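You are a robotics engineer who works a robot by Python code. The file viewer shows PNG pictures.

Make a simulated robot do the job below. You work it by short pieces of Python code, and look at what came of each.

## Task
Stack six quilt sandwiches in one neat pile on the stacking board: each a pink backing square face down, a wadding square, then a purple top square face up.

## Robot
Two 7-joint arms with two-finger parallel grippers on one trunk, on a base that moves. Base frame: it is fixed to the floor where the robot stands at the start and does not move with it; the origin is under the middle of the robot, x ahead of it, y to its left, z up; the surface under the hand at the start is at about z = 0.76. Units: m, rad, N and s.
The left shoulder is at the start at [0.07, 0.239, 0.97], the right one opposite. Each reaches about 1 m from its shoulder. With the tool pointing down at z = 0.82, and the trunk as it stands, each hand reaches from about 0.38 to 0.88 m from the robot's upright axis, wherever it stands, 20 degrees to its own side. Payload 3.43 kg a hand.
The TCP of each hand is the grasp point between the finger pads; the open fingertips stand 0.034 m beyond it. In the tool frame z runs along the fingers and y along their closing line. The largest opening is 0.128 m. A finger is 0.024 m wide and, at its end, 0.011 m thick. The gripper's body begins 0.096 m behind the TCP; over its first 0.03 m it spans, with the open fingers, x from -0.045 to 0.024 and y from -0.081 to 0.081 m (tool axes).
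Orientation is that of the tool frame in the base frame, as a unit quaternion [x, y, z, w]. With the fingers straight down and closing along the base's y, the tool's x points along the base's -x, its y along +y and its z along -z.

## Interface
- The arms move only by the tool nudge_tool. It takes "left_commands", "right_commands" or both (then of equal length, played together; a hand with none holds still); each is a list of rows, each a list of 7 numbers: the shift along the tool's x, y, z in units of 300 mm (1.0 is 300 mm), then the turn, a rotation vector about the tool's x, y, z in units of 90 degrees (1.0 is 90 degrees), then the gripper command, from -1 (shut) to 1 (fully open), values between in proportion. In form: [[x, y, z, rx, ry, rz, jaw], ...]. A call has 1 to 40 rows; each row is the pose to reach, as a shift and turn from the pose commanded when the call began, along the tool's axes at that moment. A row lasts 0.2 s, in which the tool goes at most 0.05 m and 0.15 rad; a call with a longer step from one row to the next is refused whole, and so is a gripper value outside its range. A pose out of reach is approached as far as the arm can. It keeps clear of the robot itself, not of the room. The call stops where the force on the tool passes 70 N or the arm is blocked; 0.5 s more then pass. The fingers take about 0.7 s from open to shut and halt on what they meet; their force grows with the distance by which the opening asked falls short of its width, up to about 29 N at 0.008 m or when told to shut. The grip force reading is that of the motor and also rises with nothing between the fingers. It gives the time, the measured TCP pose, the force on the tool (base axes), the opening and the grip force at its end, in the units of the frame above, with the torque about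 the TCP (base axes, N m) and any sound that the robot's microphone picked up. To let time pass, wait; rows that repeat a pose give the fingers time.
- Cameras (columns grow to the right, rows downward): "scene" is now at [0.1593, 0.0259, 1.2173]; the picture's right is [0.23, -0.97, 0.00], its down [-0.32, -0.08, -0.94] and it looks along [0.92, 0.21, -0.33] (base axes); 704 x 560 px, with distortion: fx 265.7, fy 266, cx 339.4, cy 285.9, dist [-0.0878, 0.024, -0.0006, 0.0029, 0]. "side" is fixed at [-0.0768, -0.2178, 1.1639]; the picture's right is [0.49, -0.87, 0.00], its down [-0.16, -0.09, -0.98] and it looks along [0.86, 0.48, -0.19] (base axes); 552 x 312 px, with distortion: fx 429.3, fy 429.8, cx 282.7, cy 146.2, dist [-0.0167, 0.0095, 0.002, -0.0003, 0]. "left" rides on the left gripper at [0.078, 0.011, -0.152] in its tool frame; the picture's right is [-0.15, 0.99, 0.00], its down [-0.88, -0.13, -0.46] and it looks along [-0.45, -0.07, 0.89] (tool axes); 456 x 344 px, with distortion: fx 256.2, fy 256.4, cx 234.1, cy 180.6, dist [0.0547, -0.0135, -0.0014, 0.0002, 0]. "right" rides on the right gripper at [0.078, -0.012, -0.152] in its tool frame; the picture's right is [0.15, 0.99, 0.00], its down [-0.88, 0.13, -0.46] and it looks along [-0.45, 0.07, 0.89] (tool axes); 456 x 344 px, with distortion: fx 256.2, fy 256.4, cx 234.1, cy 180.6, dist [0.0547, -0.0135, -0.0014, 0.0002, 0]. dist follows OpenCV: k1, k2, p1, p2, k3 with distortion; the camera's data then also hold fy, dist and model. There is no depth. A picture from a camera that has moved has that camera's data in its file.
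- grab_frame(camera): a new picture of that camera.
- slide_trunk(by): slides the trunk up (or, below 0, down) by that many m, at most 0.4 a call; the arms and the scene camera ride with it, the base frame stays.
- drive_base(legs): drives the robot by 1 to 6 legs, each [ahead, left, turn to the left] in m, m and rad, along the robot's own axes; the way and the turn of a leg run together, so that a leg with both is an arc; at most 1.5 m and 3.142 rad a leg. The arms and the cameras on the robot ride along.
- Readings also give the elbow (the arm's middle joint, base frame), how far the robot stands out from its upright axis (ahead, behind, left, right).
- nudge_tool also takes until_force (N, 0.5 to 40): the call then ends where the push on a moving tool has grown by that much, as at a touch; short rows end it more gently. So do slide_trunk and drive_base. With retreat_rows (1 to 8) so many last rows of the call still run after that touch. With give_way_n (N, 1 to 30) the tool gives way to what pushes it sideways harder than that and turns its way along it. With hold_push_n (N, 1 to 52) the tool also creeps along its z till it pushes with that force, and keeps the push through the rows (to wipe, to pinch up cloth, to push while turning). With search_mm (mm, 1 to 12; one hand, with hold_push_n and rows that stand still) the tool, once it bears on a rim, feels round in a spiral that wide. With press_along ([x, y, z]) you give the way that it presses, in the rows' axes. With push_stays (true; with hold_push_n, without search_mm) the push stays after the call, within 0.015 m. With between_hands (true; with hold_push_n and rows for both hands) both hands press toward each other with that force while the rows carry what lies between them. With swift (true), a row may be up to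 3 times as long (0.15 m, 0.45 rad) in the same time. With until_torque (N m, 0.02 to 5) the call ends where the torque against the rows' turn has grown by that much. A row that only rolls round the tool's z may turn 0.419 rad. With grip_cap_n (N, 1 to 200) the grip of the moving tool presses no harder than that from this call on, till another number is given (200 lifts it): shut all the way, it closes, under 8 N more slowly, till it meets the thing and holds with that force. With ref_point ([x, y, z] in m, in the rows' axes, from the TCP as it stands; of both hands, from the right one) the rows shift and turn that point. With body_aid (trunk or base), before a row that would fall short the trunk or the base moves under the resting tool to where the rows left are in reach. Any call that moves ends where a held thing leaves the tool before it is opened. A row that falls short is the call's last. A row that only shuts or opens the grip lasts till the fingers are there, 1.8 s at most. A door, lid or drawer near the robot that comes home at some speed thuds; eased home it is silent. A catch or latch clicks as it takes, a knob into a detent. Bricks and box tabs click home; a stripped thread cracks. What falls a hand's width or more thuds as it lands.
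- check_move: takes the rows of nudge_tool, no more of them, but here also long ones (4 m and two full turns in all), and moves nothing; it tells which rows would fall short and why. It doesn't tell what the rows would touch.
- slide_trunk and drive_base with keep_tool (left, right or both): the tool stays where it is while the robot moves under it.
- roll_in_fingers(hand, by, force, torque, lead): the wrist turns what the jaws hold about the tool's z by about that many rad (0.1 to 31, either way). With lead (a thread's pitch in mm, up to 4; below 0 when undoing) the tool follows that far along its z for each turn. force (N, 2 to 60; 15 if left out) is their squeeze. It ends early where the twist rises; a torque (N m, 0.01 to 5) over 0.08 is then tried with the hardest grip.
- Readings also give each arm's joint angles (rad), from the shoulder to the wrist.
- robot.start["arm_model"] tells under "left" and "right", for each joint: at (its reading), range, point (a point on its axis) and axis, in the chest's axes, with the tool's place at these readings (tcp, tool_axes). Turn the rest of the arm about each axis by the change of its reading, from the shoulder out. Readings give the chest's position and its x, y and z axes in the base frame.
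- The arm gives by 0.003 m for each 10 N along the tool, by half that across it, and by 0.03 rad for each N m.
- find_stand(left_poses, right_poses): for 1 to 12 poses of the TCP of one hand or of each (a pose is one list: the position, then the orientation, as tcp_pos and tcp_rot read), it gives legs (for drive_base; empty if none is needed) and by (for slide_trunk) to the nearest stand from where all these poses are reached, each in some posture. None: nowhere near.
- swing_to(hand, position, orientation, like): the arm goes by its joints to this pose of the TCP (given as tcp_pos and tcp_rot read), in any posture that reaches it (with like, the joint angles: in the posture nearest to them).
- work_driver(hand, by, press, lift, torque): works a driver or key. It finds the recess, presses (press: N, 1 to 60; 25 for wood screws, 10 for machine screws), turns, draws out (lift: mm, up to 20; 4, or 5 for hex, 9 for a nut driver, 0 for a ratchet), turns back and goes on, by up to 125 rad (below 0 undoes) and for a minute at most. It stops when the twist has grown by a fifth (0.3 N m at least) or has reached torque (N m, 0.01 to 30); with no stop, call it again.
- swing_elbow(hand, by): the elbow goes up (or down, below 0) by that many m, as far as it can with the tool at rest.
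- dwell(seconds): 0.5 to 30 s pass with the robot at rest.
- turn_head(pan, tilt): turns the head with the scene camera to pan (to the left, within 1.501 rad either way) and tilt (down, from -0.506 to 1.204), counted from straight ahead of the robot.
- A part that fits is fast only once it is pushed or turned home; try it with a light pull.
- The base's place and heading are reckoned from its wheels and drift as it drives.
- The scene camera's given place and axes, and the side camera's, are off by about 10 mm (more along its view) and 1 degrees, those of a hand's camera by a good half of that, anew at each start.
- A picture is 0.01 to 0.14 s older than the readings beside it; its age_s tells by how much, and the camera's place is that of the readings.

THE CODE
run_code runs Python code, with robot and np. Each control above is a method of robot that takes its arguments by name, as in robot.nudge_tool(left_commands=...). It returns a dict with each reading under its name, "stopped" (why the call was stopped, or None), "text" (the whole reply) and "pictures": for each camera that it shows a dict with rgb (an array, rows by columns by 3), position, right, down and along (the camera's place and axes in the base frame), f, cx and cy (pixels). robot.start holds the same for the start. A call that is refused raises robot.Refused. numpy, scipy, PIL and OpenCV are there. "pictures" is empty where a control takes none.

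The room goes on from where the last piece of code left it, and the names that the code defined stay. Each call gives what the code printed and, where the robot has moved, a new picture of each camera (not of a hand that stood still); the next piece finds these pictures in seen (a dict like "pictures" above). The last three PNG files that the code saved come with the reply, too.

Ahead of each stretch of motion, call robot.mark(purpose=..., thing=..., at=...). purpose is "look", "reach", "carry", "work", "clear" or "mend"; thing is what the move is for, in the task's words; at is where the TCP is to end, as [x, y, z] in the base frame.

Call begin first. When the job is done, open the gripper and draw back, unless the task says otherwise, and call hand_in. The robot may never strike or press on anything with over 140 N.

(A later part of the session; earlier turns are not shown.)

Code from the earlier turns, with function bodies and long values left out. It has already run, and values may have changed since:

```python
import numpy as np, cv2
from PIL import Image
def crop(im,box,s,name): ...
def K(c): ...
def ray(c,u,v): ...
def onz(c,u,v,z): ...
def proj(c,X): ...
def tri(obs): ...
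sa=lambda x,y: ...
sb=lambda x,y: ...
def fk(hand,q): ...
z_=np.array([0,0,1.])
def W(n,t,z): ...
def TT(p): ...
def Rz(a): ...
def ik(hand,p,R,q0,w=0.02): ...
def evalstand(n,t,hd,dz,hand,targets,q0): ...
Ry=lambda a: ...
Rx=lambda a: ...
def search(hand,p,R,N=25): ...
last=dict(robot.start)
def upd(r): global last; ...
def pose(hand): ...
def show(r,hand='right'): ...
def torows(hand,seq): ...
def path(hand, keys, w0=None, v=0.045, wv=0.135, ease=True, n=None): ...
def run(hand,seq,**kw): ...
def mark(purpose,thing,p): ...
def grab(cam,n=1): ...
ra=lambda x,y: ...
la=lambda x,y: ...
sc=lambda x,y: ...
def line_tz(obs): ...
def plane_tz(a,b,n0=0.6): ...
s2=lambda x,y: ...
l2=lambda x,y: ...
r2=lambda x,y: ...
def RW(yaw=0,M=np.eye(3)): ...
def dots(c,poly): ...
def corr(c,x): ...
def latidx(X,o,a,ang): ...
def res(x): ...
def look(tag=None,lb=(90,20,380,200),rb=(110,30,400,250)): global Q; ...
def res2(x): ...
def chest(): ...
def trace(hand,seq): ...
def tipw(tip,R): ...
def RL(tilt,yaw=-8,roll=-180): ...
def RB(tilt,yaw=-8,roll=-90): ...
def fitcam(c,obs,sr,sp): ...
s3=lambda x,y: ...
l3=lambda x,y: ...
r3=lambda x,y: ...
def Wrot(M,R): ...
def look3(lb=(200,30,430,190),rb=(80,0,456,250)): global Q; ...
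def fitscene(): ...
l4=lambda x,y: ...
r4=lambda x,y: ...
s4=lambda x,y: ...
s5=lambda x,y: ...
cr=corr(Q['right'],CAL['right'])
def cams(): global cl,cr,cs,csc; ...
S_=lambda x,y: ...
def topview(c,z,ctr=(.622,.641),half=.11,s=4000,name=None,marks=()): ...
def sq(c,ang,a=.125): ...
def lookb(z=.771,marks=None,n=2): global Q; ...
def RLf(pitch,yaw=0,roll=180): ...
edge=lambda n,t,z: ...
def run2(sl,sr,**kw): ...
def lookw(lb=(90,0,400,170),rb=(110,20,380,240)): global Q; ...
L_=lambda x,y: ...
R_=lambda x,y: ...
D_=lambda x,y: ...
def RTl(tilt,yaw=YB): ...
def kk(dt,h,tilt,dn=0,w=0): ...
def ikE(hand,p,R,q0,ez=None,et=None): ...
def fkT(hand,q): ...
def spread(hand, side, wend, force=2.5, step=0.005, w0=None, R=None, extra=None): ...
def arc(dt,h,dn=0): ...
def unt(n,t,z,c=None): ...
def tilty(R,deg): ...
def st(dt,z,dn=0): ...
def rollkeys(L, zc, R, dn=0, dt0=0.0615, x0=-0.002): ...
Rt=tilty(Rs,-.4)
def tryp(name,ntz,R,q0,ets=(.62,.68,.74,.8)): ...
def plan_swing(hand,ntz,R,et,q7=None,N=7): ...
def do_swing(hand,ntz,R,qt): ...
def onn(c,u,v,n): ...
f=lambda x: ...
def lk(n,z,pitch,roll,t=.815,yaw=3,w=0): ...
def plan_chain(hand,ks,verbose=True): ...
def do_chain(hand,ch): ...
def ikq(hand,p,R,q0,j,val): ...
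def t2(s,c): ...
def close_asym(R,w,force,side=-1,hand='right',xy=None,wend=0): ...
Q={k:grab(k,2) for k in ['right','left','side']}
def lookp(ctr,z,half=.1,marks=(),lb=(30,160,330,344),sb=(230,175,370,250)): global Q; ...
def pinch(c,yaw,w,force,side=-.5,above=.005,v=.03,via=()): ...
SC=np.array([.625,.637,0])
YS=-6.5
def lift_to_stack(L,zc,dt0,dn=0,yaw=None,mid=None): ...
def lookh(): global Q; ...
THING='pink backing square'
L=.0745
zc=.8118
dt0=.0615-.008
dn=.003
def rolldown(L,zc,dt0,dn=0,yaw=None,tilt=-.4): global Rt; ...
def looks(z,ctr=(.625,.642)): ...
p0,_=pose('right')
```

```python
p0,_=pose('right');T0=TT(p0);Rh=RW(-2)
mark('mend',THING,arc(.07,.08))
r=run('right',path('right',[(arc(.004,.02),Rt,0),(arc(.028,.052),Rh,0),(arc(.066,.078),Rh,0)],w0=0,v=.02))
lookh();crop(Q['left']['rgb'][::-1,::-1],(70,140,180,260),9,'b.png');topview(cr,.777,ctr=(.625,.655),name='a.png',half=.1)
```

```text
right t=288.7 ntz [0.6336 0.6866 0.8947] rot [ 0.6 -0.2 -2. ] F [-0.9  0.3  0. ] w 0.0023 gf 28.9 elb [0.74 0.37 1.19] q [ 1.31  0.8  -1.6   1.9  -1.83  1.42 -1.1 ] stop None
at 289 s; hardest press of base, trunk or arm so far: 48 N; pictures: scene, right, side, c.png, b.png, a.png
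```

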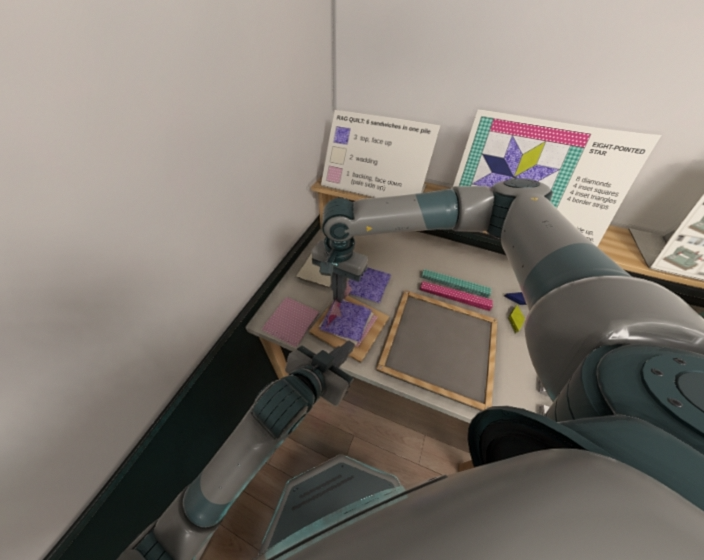

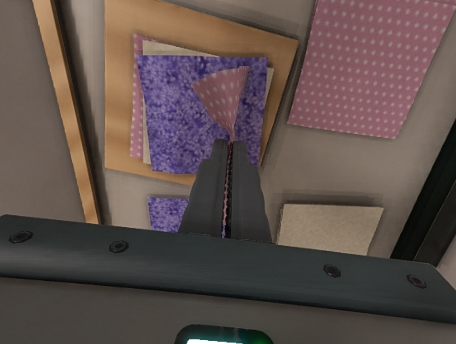

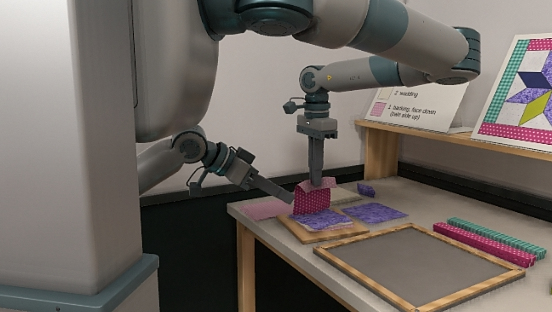

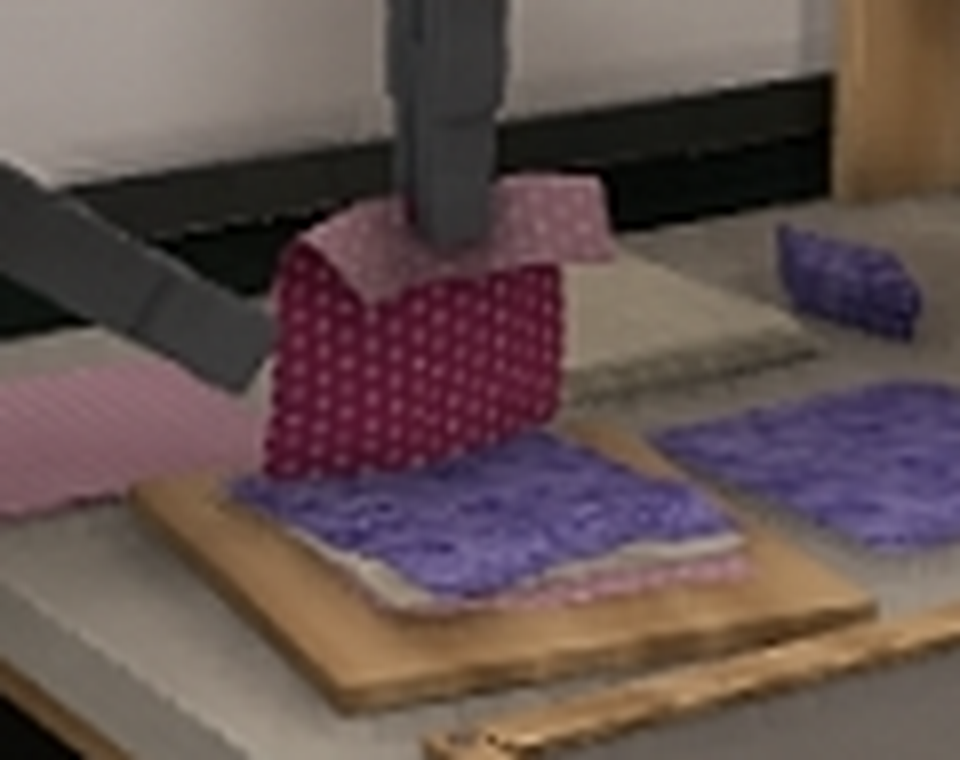

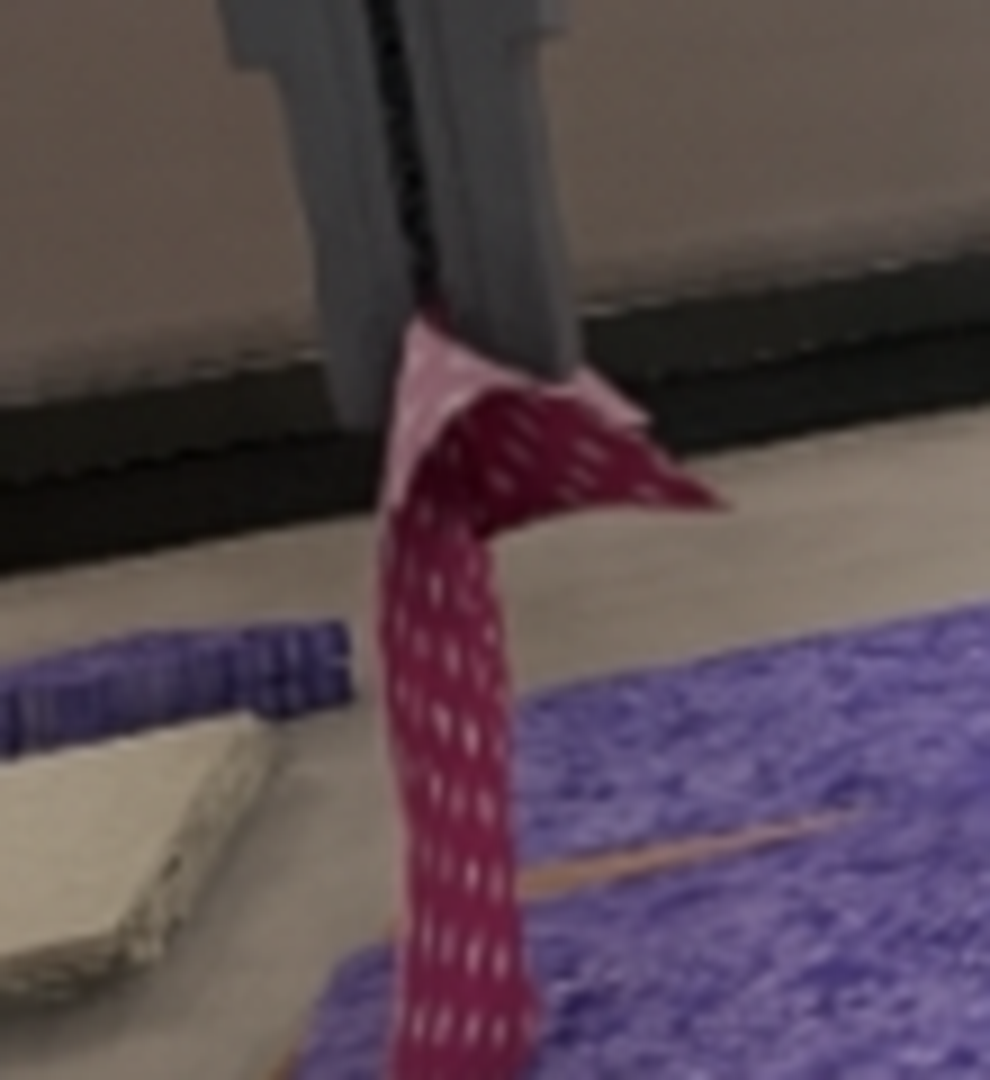

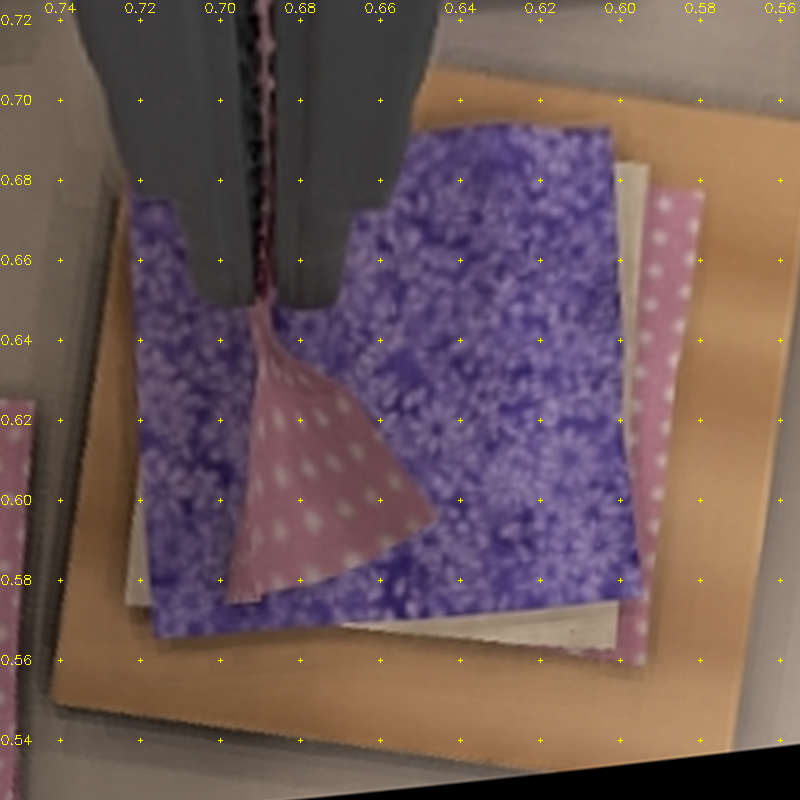

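```python
import time
lookh()
print(TT(last['right_tcp_pos']), last['right_width'], SC, YS)
Image.fromarray(grab('scene',2)['rgb']).save('c.png')
```

```text
[0.6336 0.6866 0.8947] 0.0023 [0.625 0.637 0.   ] -6.5
at 289 s; hardest press of base, trunk or arm so far: 48 N; pictures: a.png, b.png, c.png
```

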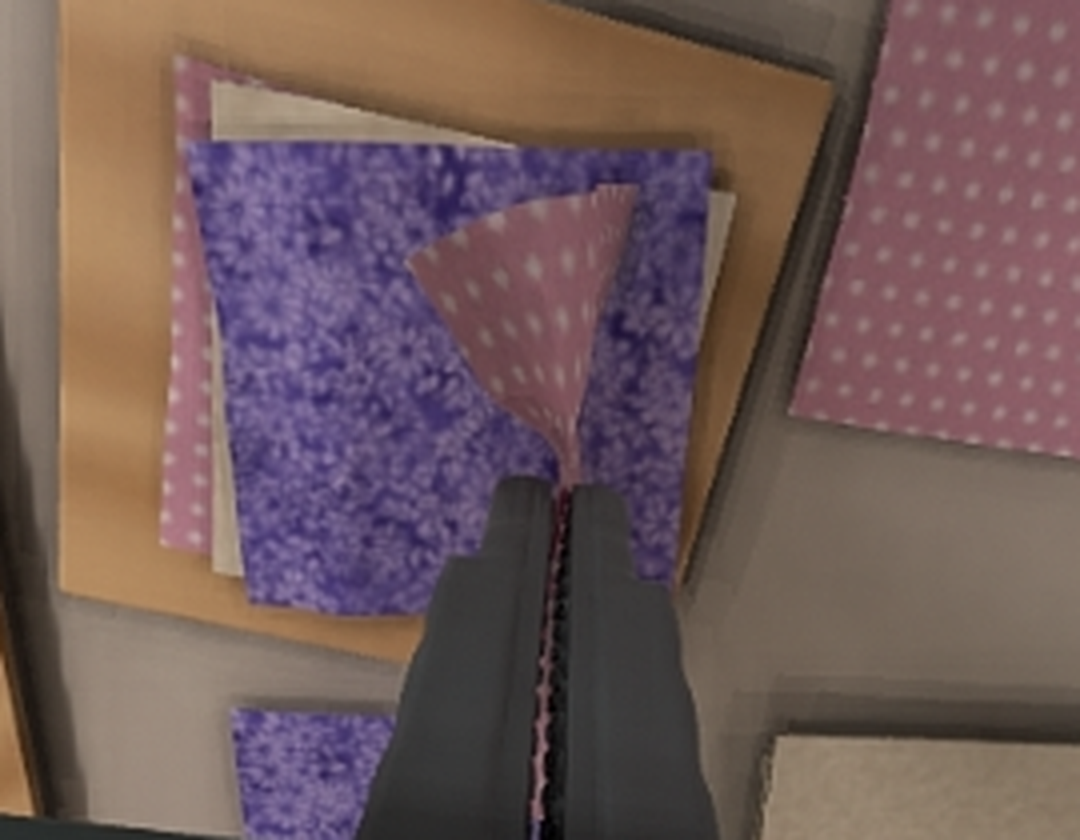

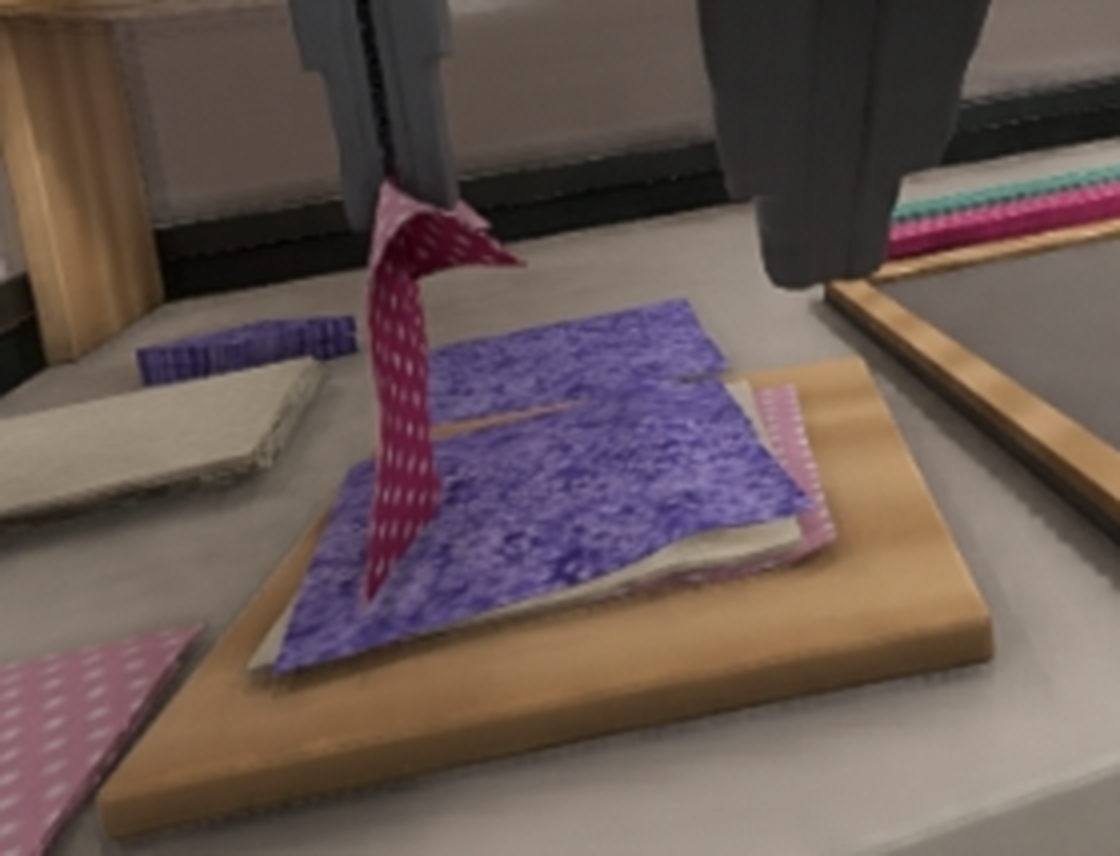

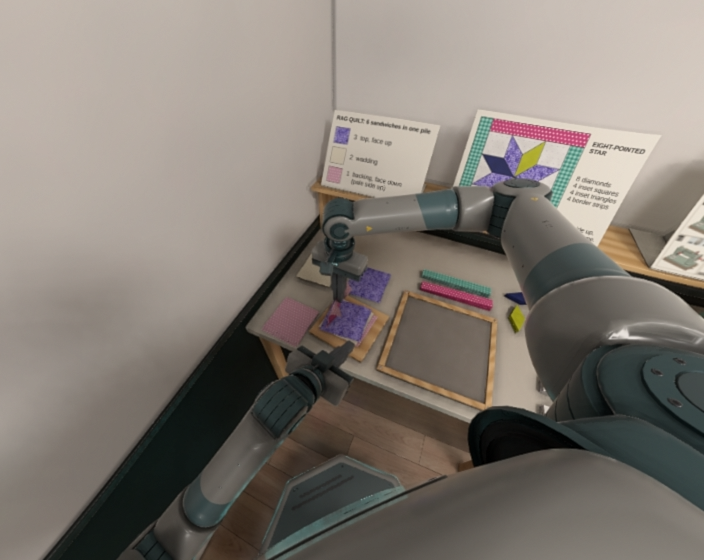

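```python
def frame(C,yaw):
    global CC,YY,uu,vv
    CC=np.array([C[0],C[1],0.]);YY=yaw;uu=Rz(yaw)[:,0];vv=Rz(yaw)[:,1]
def tipk(dt,z,dn,tilt,w=0):
    R=RTl(tilt,YY);return (tipw(CC+vv*dt+uu*dn+z_*z,R),R,w)
def rollkeys(L,zc,dt0,dn,phi=40,hE=.004):
    zs=zc-.034;s=np.sin(np.radians(phi))*.012;c=(1-np.cos(np.radians(phi)))*.012
    ks=[(-.001,L+.001,0),(.08*L,.94*L,0),(.30*L,.86*L,.15),(.58*L,.66*L,.45),(.81*L,.42*L,.75),(.92*L,.26*L,.95),(L-c,s+hE,1)]
    return [tipk(dt0-x,zs+h,dn,phi*f) for x,h,f in ks]
frame((.627,.653),-2);dt0=.0615-.004
ks=[tipk(dt0-.004,zc-.034+L+.009,dn,0)]+rollkeys(L,zc,dt0,dn)
seq=path('right',ks,w0=0,v=.014)
print(len(seq));print(robot.check_move(right_commands=torows('right',seq))['text'][:500]);trace('right',seq)
print(TT(seq[-1][0]))
```

```text
10
every row is in reach
0 0.0 [ 1.31  0.77 -1.6   1.87 -1.82  1.43 -1.11] elb [0.74 0.38 1.19] wr [0.63 0.69 1.13]
3 0.0 [ 1.3   0.72 -1.62  1.8  -1.79  1.47 -1.12] elb [0.74 0.4  1.18] wr [0.63 0.71 1.11]
6 0.0 [ 1.29  0.57 -1.71  1.55 -1.65  1.7  -1.2 ] elb [0.71 0.46 1.16] wr [0.63 0.77 1.06]
9 0.0 [ 1.24  0.43 -1.78  1.3  -1.59  1.84 -1.29] elb [0.68 0.51 1.13] wr [0.64 0.81 1.  ]
[0.6303 0.6606 0.8156]
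at 289 s; hardest press of base, trunk or arm so far: 48 N; pictures: scene, side
```

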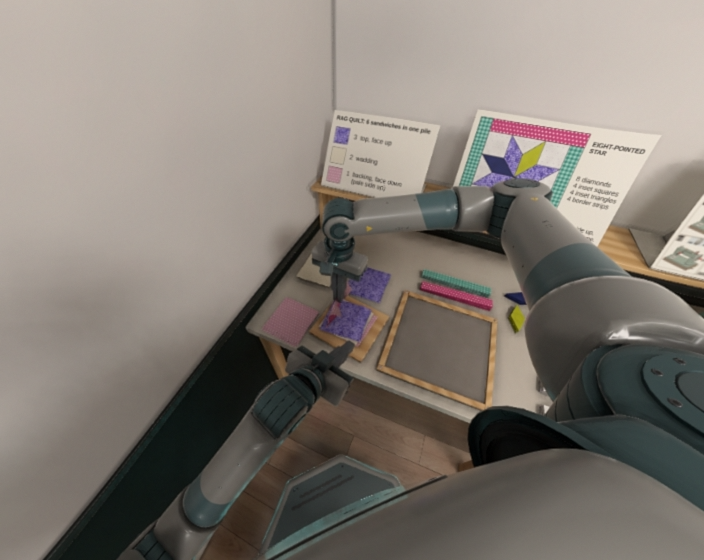

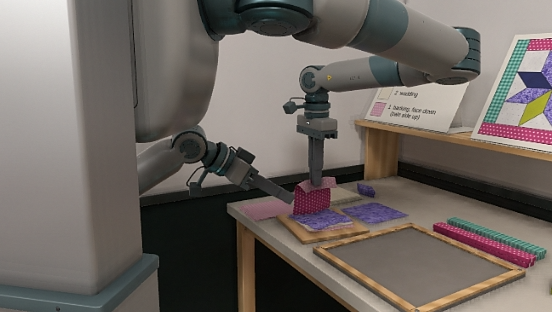

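```python
mark('mend',THING,st(dt0-L,zc,dn))
seq=path('right',ks,w0=0,v=.012)
r=run('right',seq)
def lk2(z,ctr=None,lb=(60,190,300,344)):
    lookp(ctr or (CC[0],CC[1]),z,marks=[sq(CC,YY,.123)],lb=lb,sb=(280,185,380,250))
lk2(.778)
```

```text
right t=291.9 ntz [0.6328 0.6605 0.8169] rot [-40.3   1.   -2.2] F [0.2 0.4 0.4] w 0.0023 gf 29.0 elb [0.68 0.51 1.15] q [ 1.28  0.42 -1.85  1.3  -1.54  1.8  -1.29] stop None
at 292 s; hardest press of base, trunk or arm so far: 48 N; pictures: scene, right, side, a.png, b.png, c.png
```

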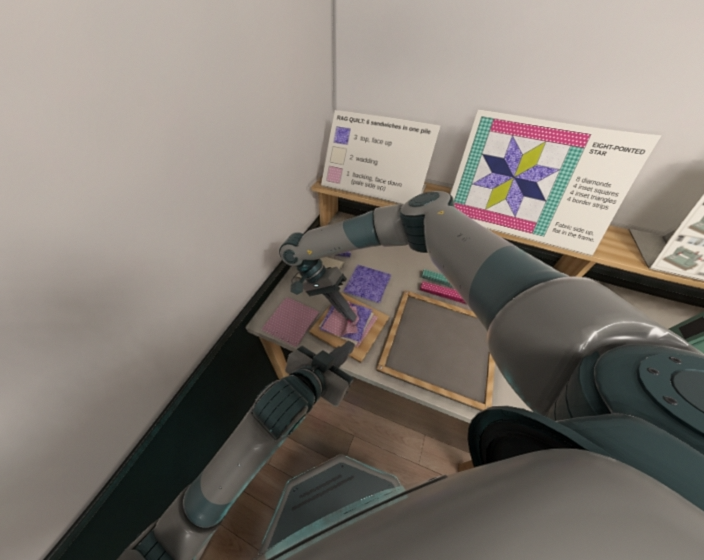

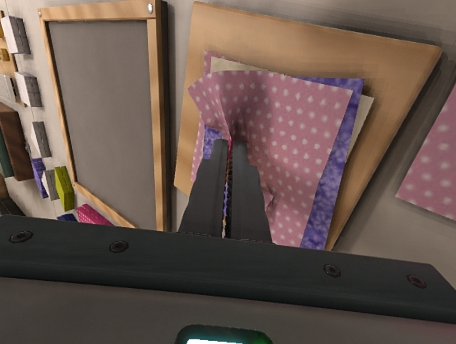

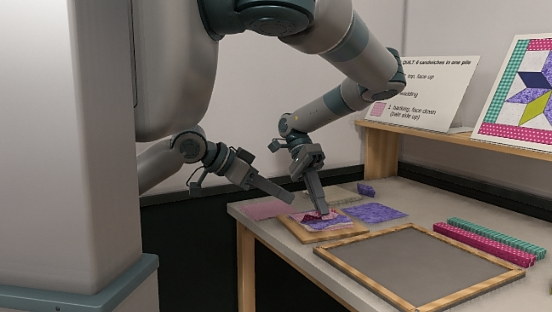

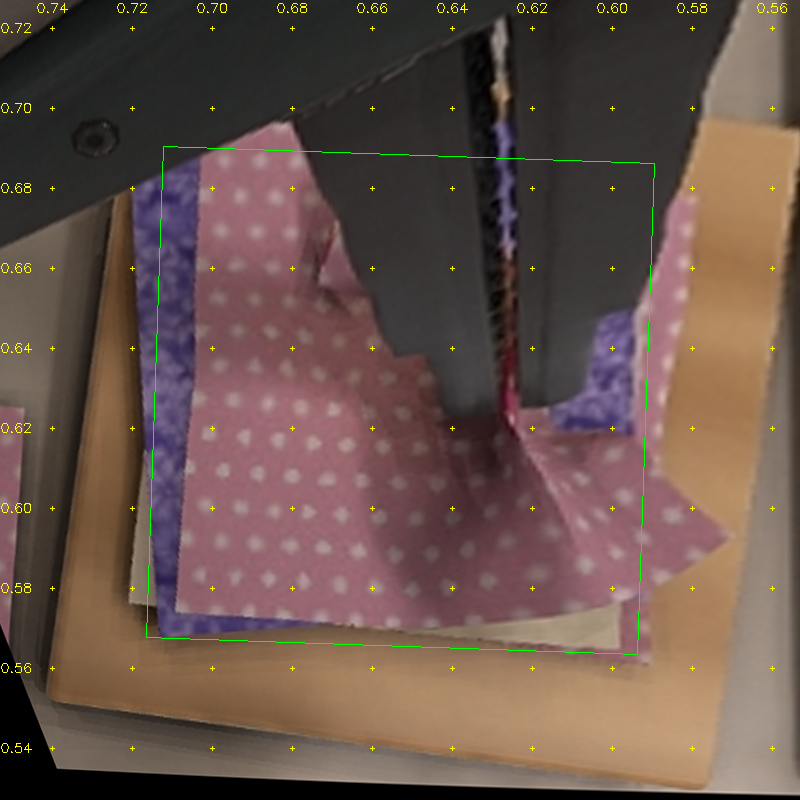

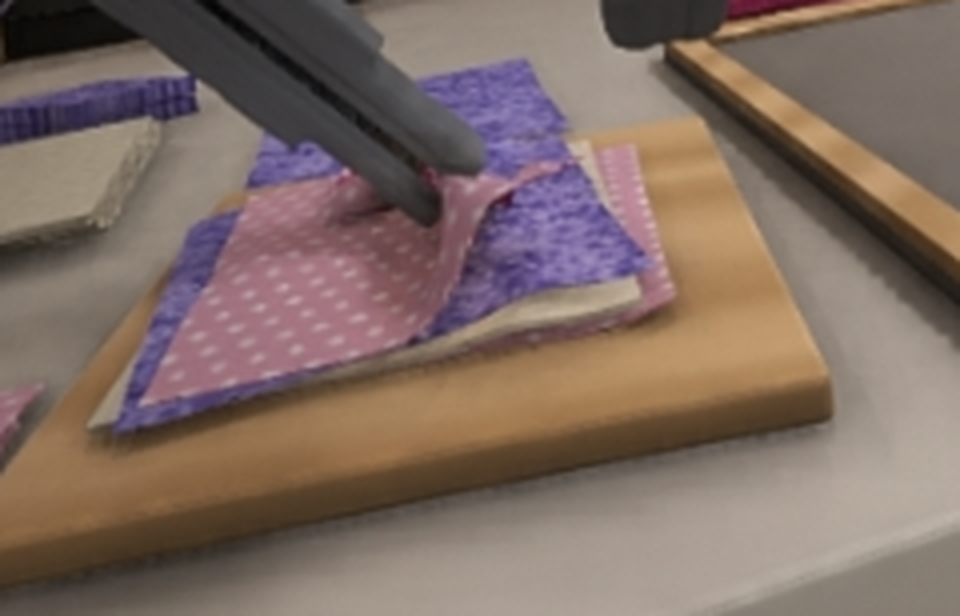

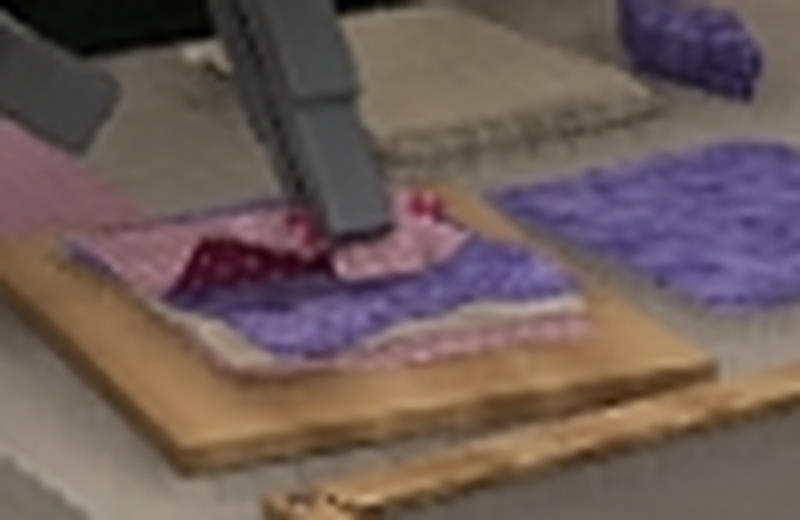

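```python
Q={k:grab(k,4) for k in ['right','left','side','scene']};cams()
crop(Q['scene']['rgb'],(315,290,390,350),14,'a.png')
Image.fromarray(Q['left']['rgb']).rotate(180).crop((110,200,230,290)).resize((1200,900),Image.BICUBIC).save('b.png')
crop(Q['right']['rgb'],(170,50,380,250),5,'c.png')
```

```text
at 292 s; hardest press of base, trunk or arm so far: 48 N; pictures: a.png, b.png, c.png
```

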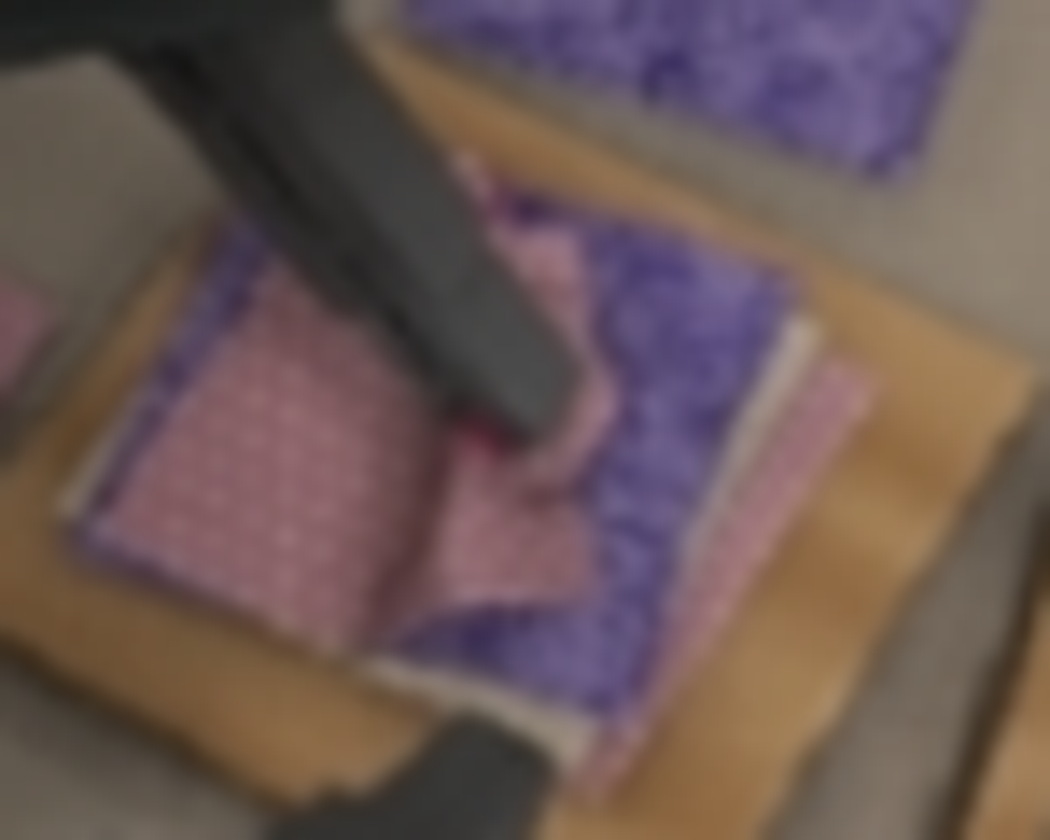

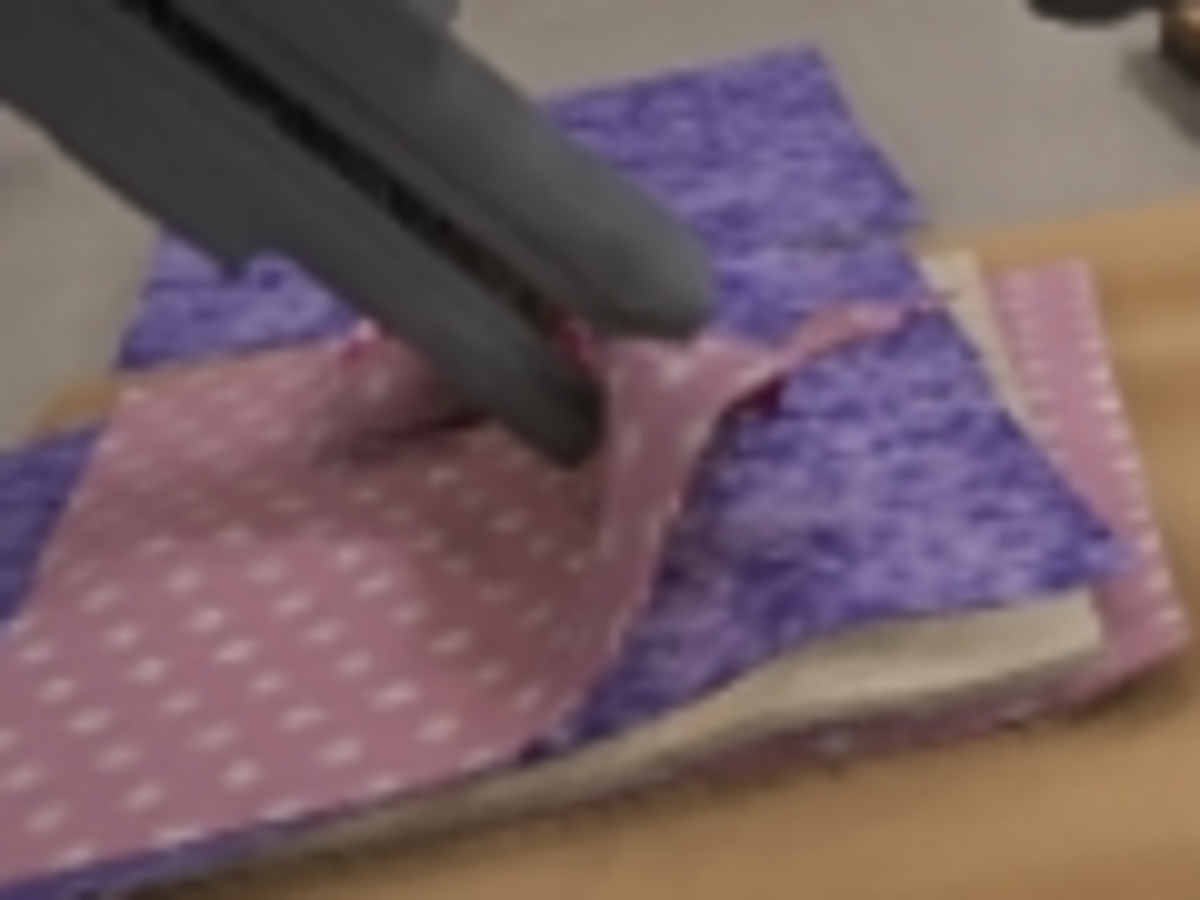

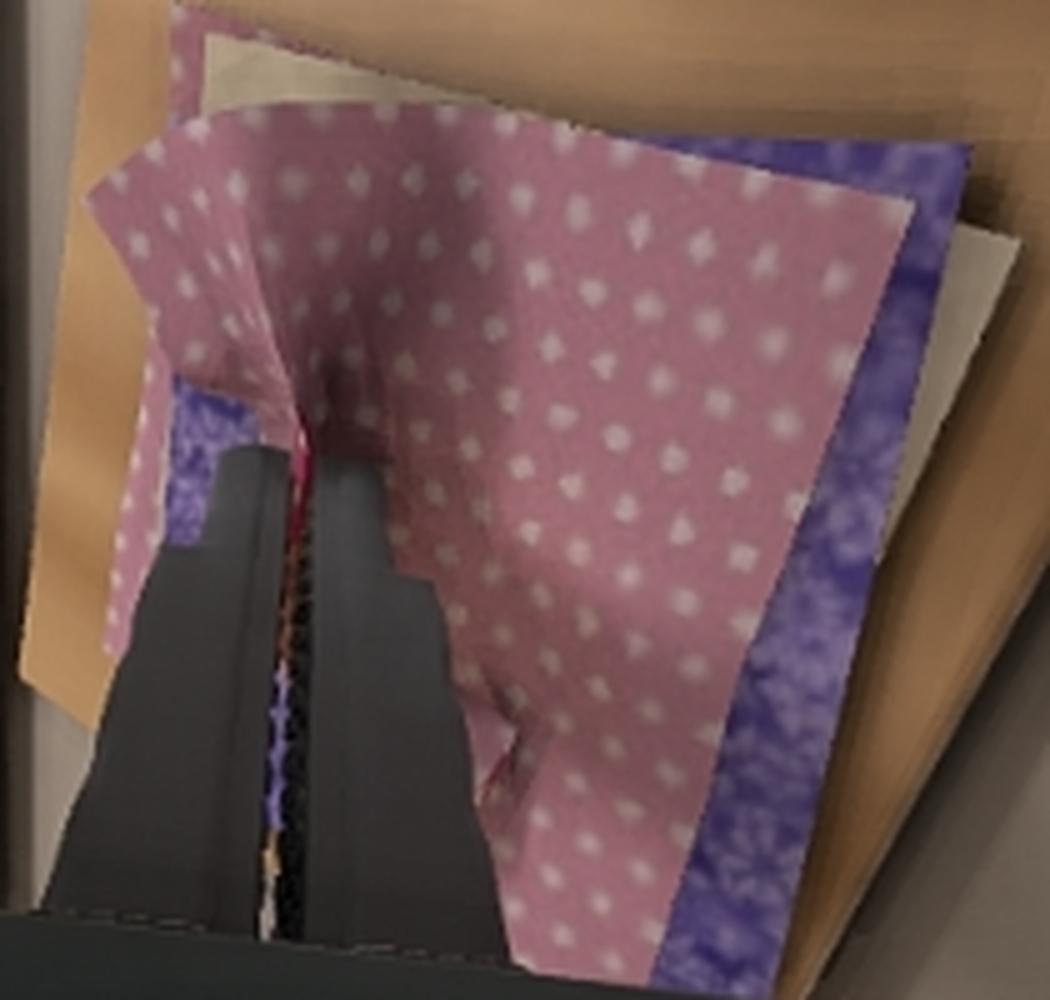

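```python
p,R=pose('right');M=TT(p+.034*R[:,2]);dtM=(M-CC)@vv;print(M,dtM)
zs=zc-.034
ks=[tipk(dtM+.001,zs+.0075,.002,40),tipk(dtM+.002,zs+.0052,.0,28),tipk(dtM+.0025,zs+.003,-.001,14),tipk(dtM+.0025,zs+.002,-.001,0)]
r=run('right',path('right',ks,w0=0,v=.012,wv=.12))
lk2(.778)
```

```text
[0.6319 0.6385 0.791 ] -0.014283027382302388
right t=294.2 ntz [0.6257 0.6426 0.8133] rot [ 0.1  0.  -1.8] F [-0.6 -0.2 -0.5] w 0.002 gf 28.4 elb [0.74 0.34 1.16] q [ 1.24  0.84 -1.74  1.92 -1.94  1.26 -1.07] stop None
at 294 s; hardest press of base, trunk or arm so far: 48 N; pictures: scene, right, side, a.png, b.png, c.png
```

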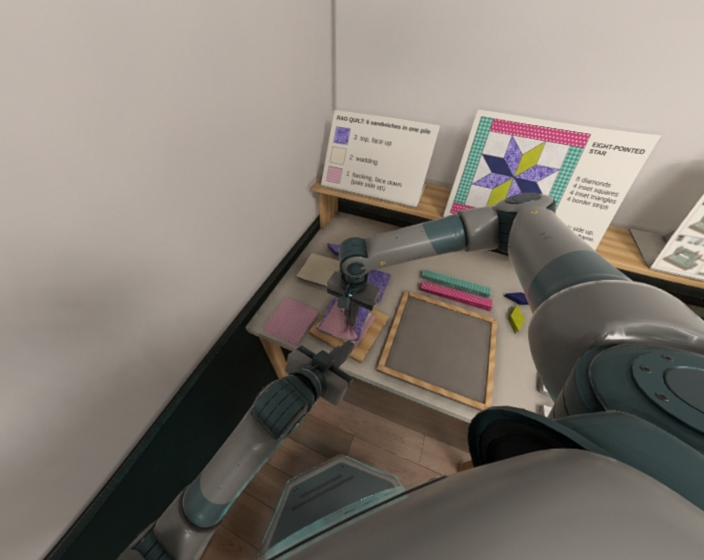

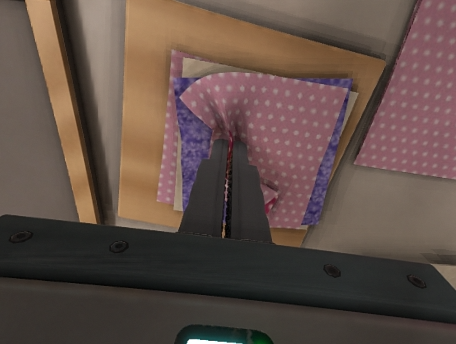

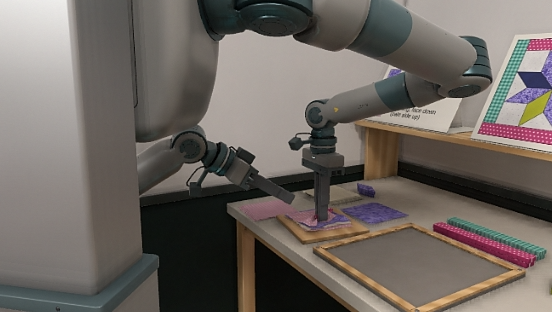

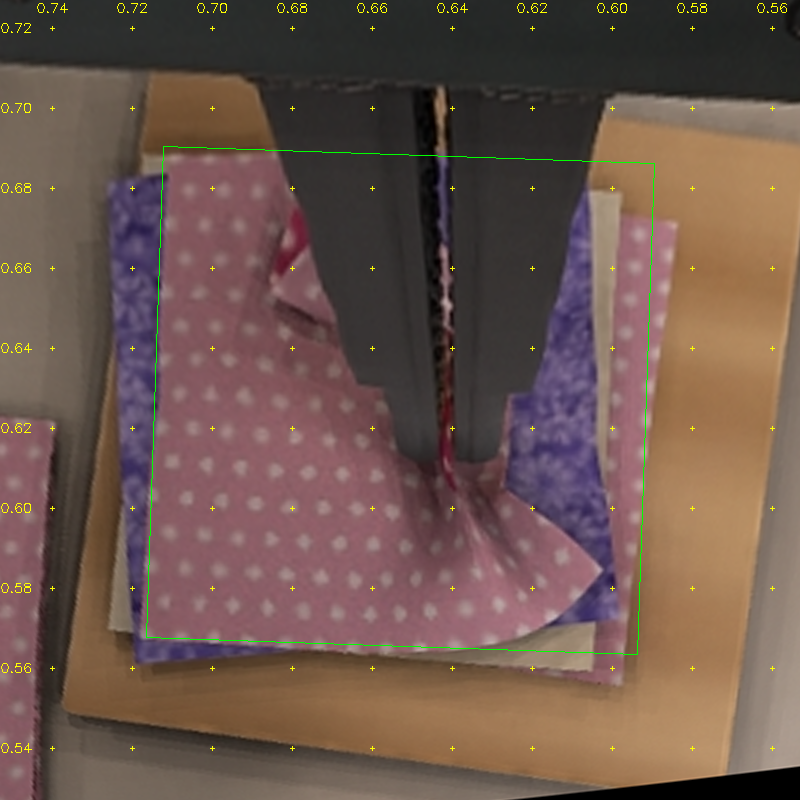

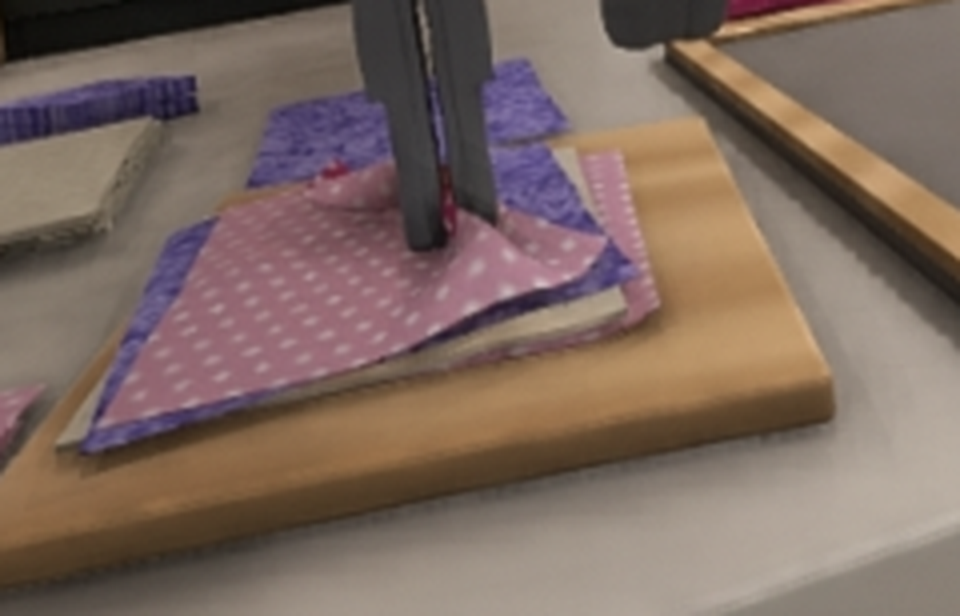

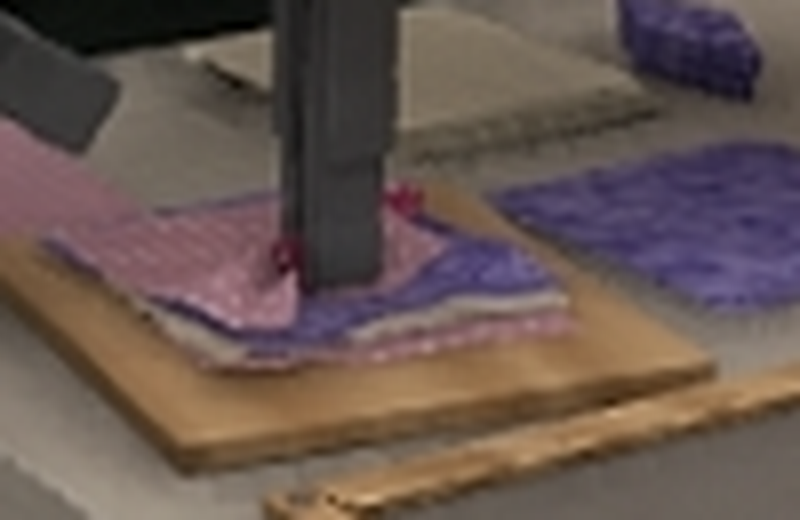

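```python
mark('work',THING,W(.626,.62,.812))
p,R=pose('right');Rt=tilty(RW(YY),-.4)
r=run('right',[(p-z_*.005,Rt,0)],until_force=1.5)
r=spread('right',-1,.042,force=3,step=.007,R=Rt);print(TT(r['right_torque']) if 'right_torque' in r else [k for k in r])
lk2(.778)
```

```text
right t=295.2 ntz [0.6268 0.6421 0.8119] rot [-0.4 -0.1 -1.7] F [-0.3  0.5  1.3] w 0.002 gf 28.6 elb [0.74 0.35 1.17] q [ 1.24  0.83 -1.74  1.92 -1.94  1.27 -1.07] stop stopped in row 1 (right hand): the force on the tool changed by as much as was asked; the commanded pose now lies on the row's line, as far along as the tool got
right t=296.9 ntz [0.624  0.6218 0.8112] rot [ 0.1  0.1 -2.3] F [0.2 0.2 1.2] w 0.0416 gf 0.0 elb [0.74 0.32 1.17] q [ 1.22  0.88 -1.75  1.96 -1.96  1.25 -1.06] stop None
[ 0.0138 -0.0032 -0.03  ]
at 297 s; hardest press of base, trunk or arm so far: 48 N; pictures: scene, right, side, a.png, b.png, c.png
```

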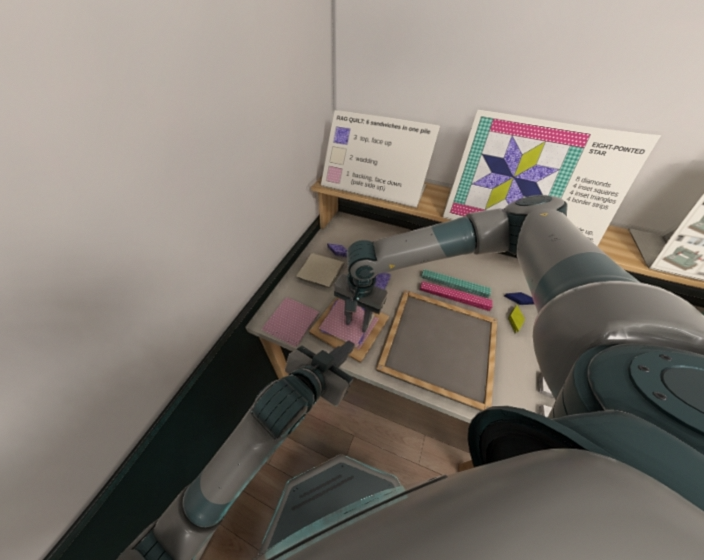

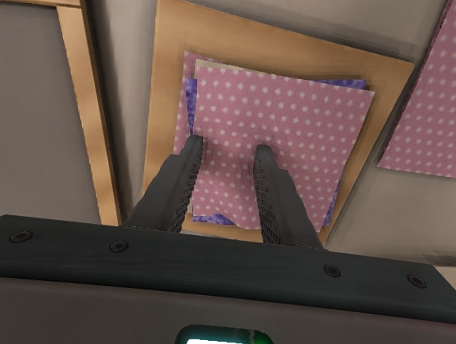

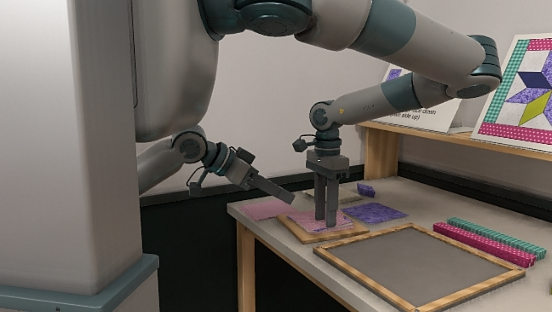

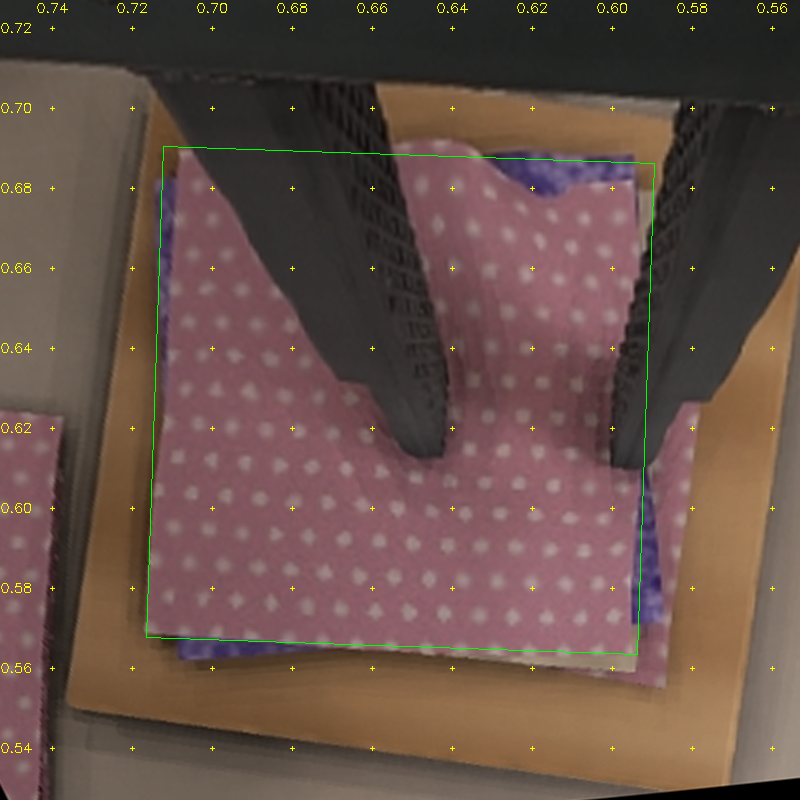

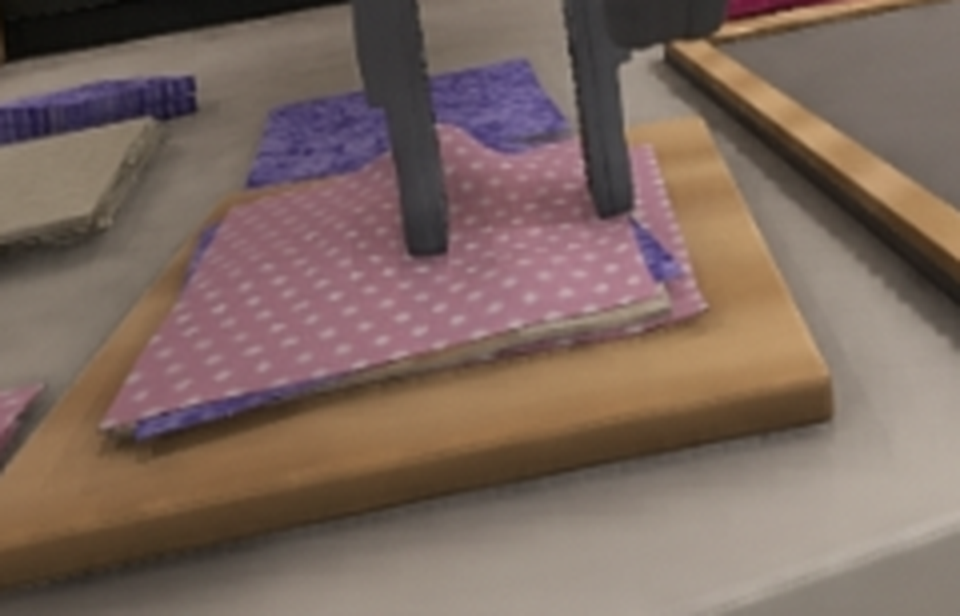

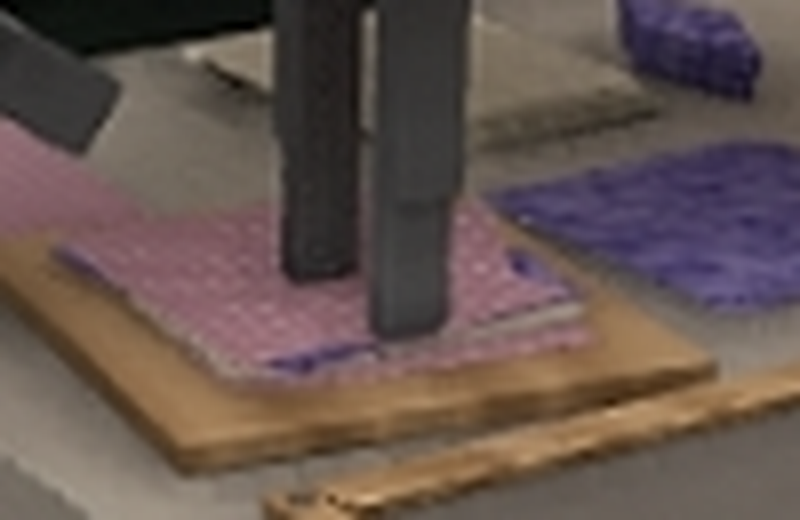

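```python
p,R=pose('right');R=RW(YY)
e=W(.671,.616,.8115);mark('work',THING,e)
r=run('right',path('right',[(p+z_*.011+W(.006,0,0),R,.042),(e+z_*.017-W(.008,0,0),R,.042),(e+z_*.012,R,.042),(e+z_*.004,R,.042)],v=.02))
r=run('right',[(e-z_*.005,R,.042)],until_force=2)
lk2(.778)
```

```text
right t=298.4 ntz [0.6718 0.6178 0.8167] rot [-0.2 -0.1 -1.7] F [-0.8 -0.3  0. ] w 0.0417 gf 0.0 elb [0.74 0.31 1.17] q [ 1.24  0.92 -1.73  1.88 -1.91  1.24 -1.2 ] stop None
right t=299.5 ntz [0.6713 0.6165 0.8105] rot [-0.1 -0.1 -1.7] F [-0.1  0.4  0.3] w 0.0417 gf 0.1 elb [0.74 0.31 1.17] q [ 1.23  0.92 -1.73  1.87 -1.92  1.23 -1.2 ] stop stopped in row 1 (right hand): the force on the tool changed by as much as was asked; the commanded pose now lies on the row's line, as far along as the tool got
at 300 s; hardest press of base, trunk or arm so far: 48 N; pictures: scene, right, side, a.png, b.png, c.png
```

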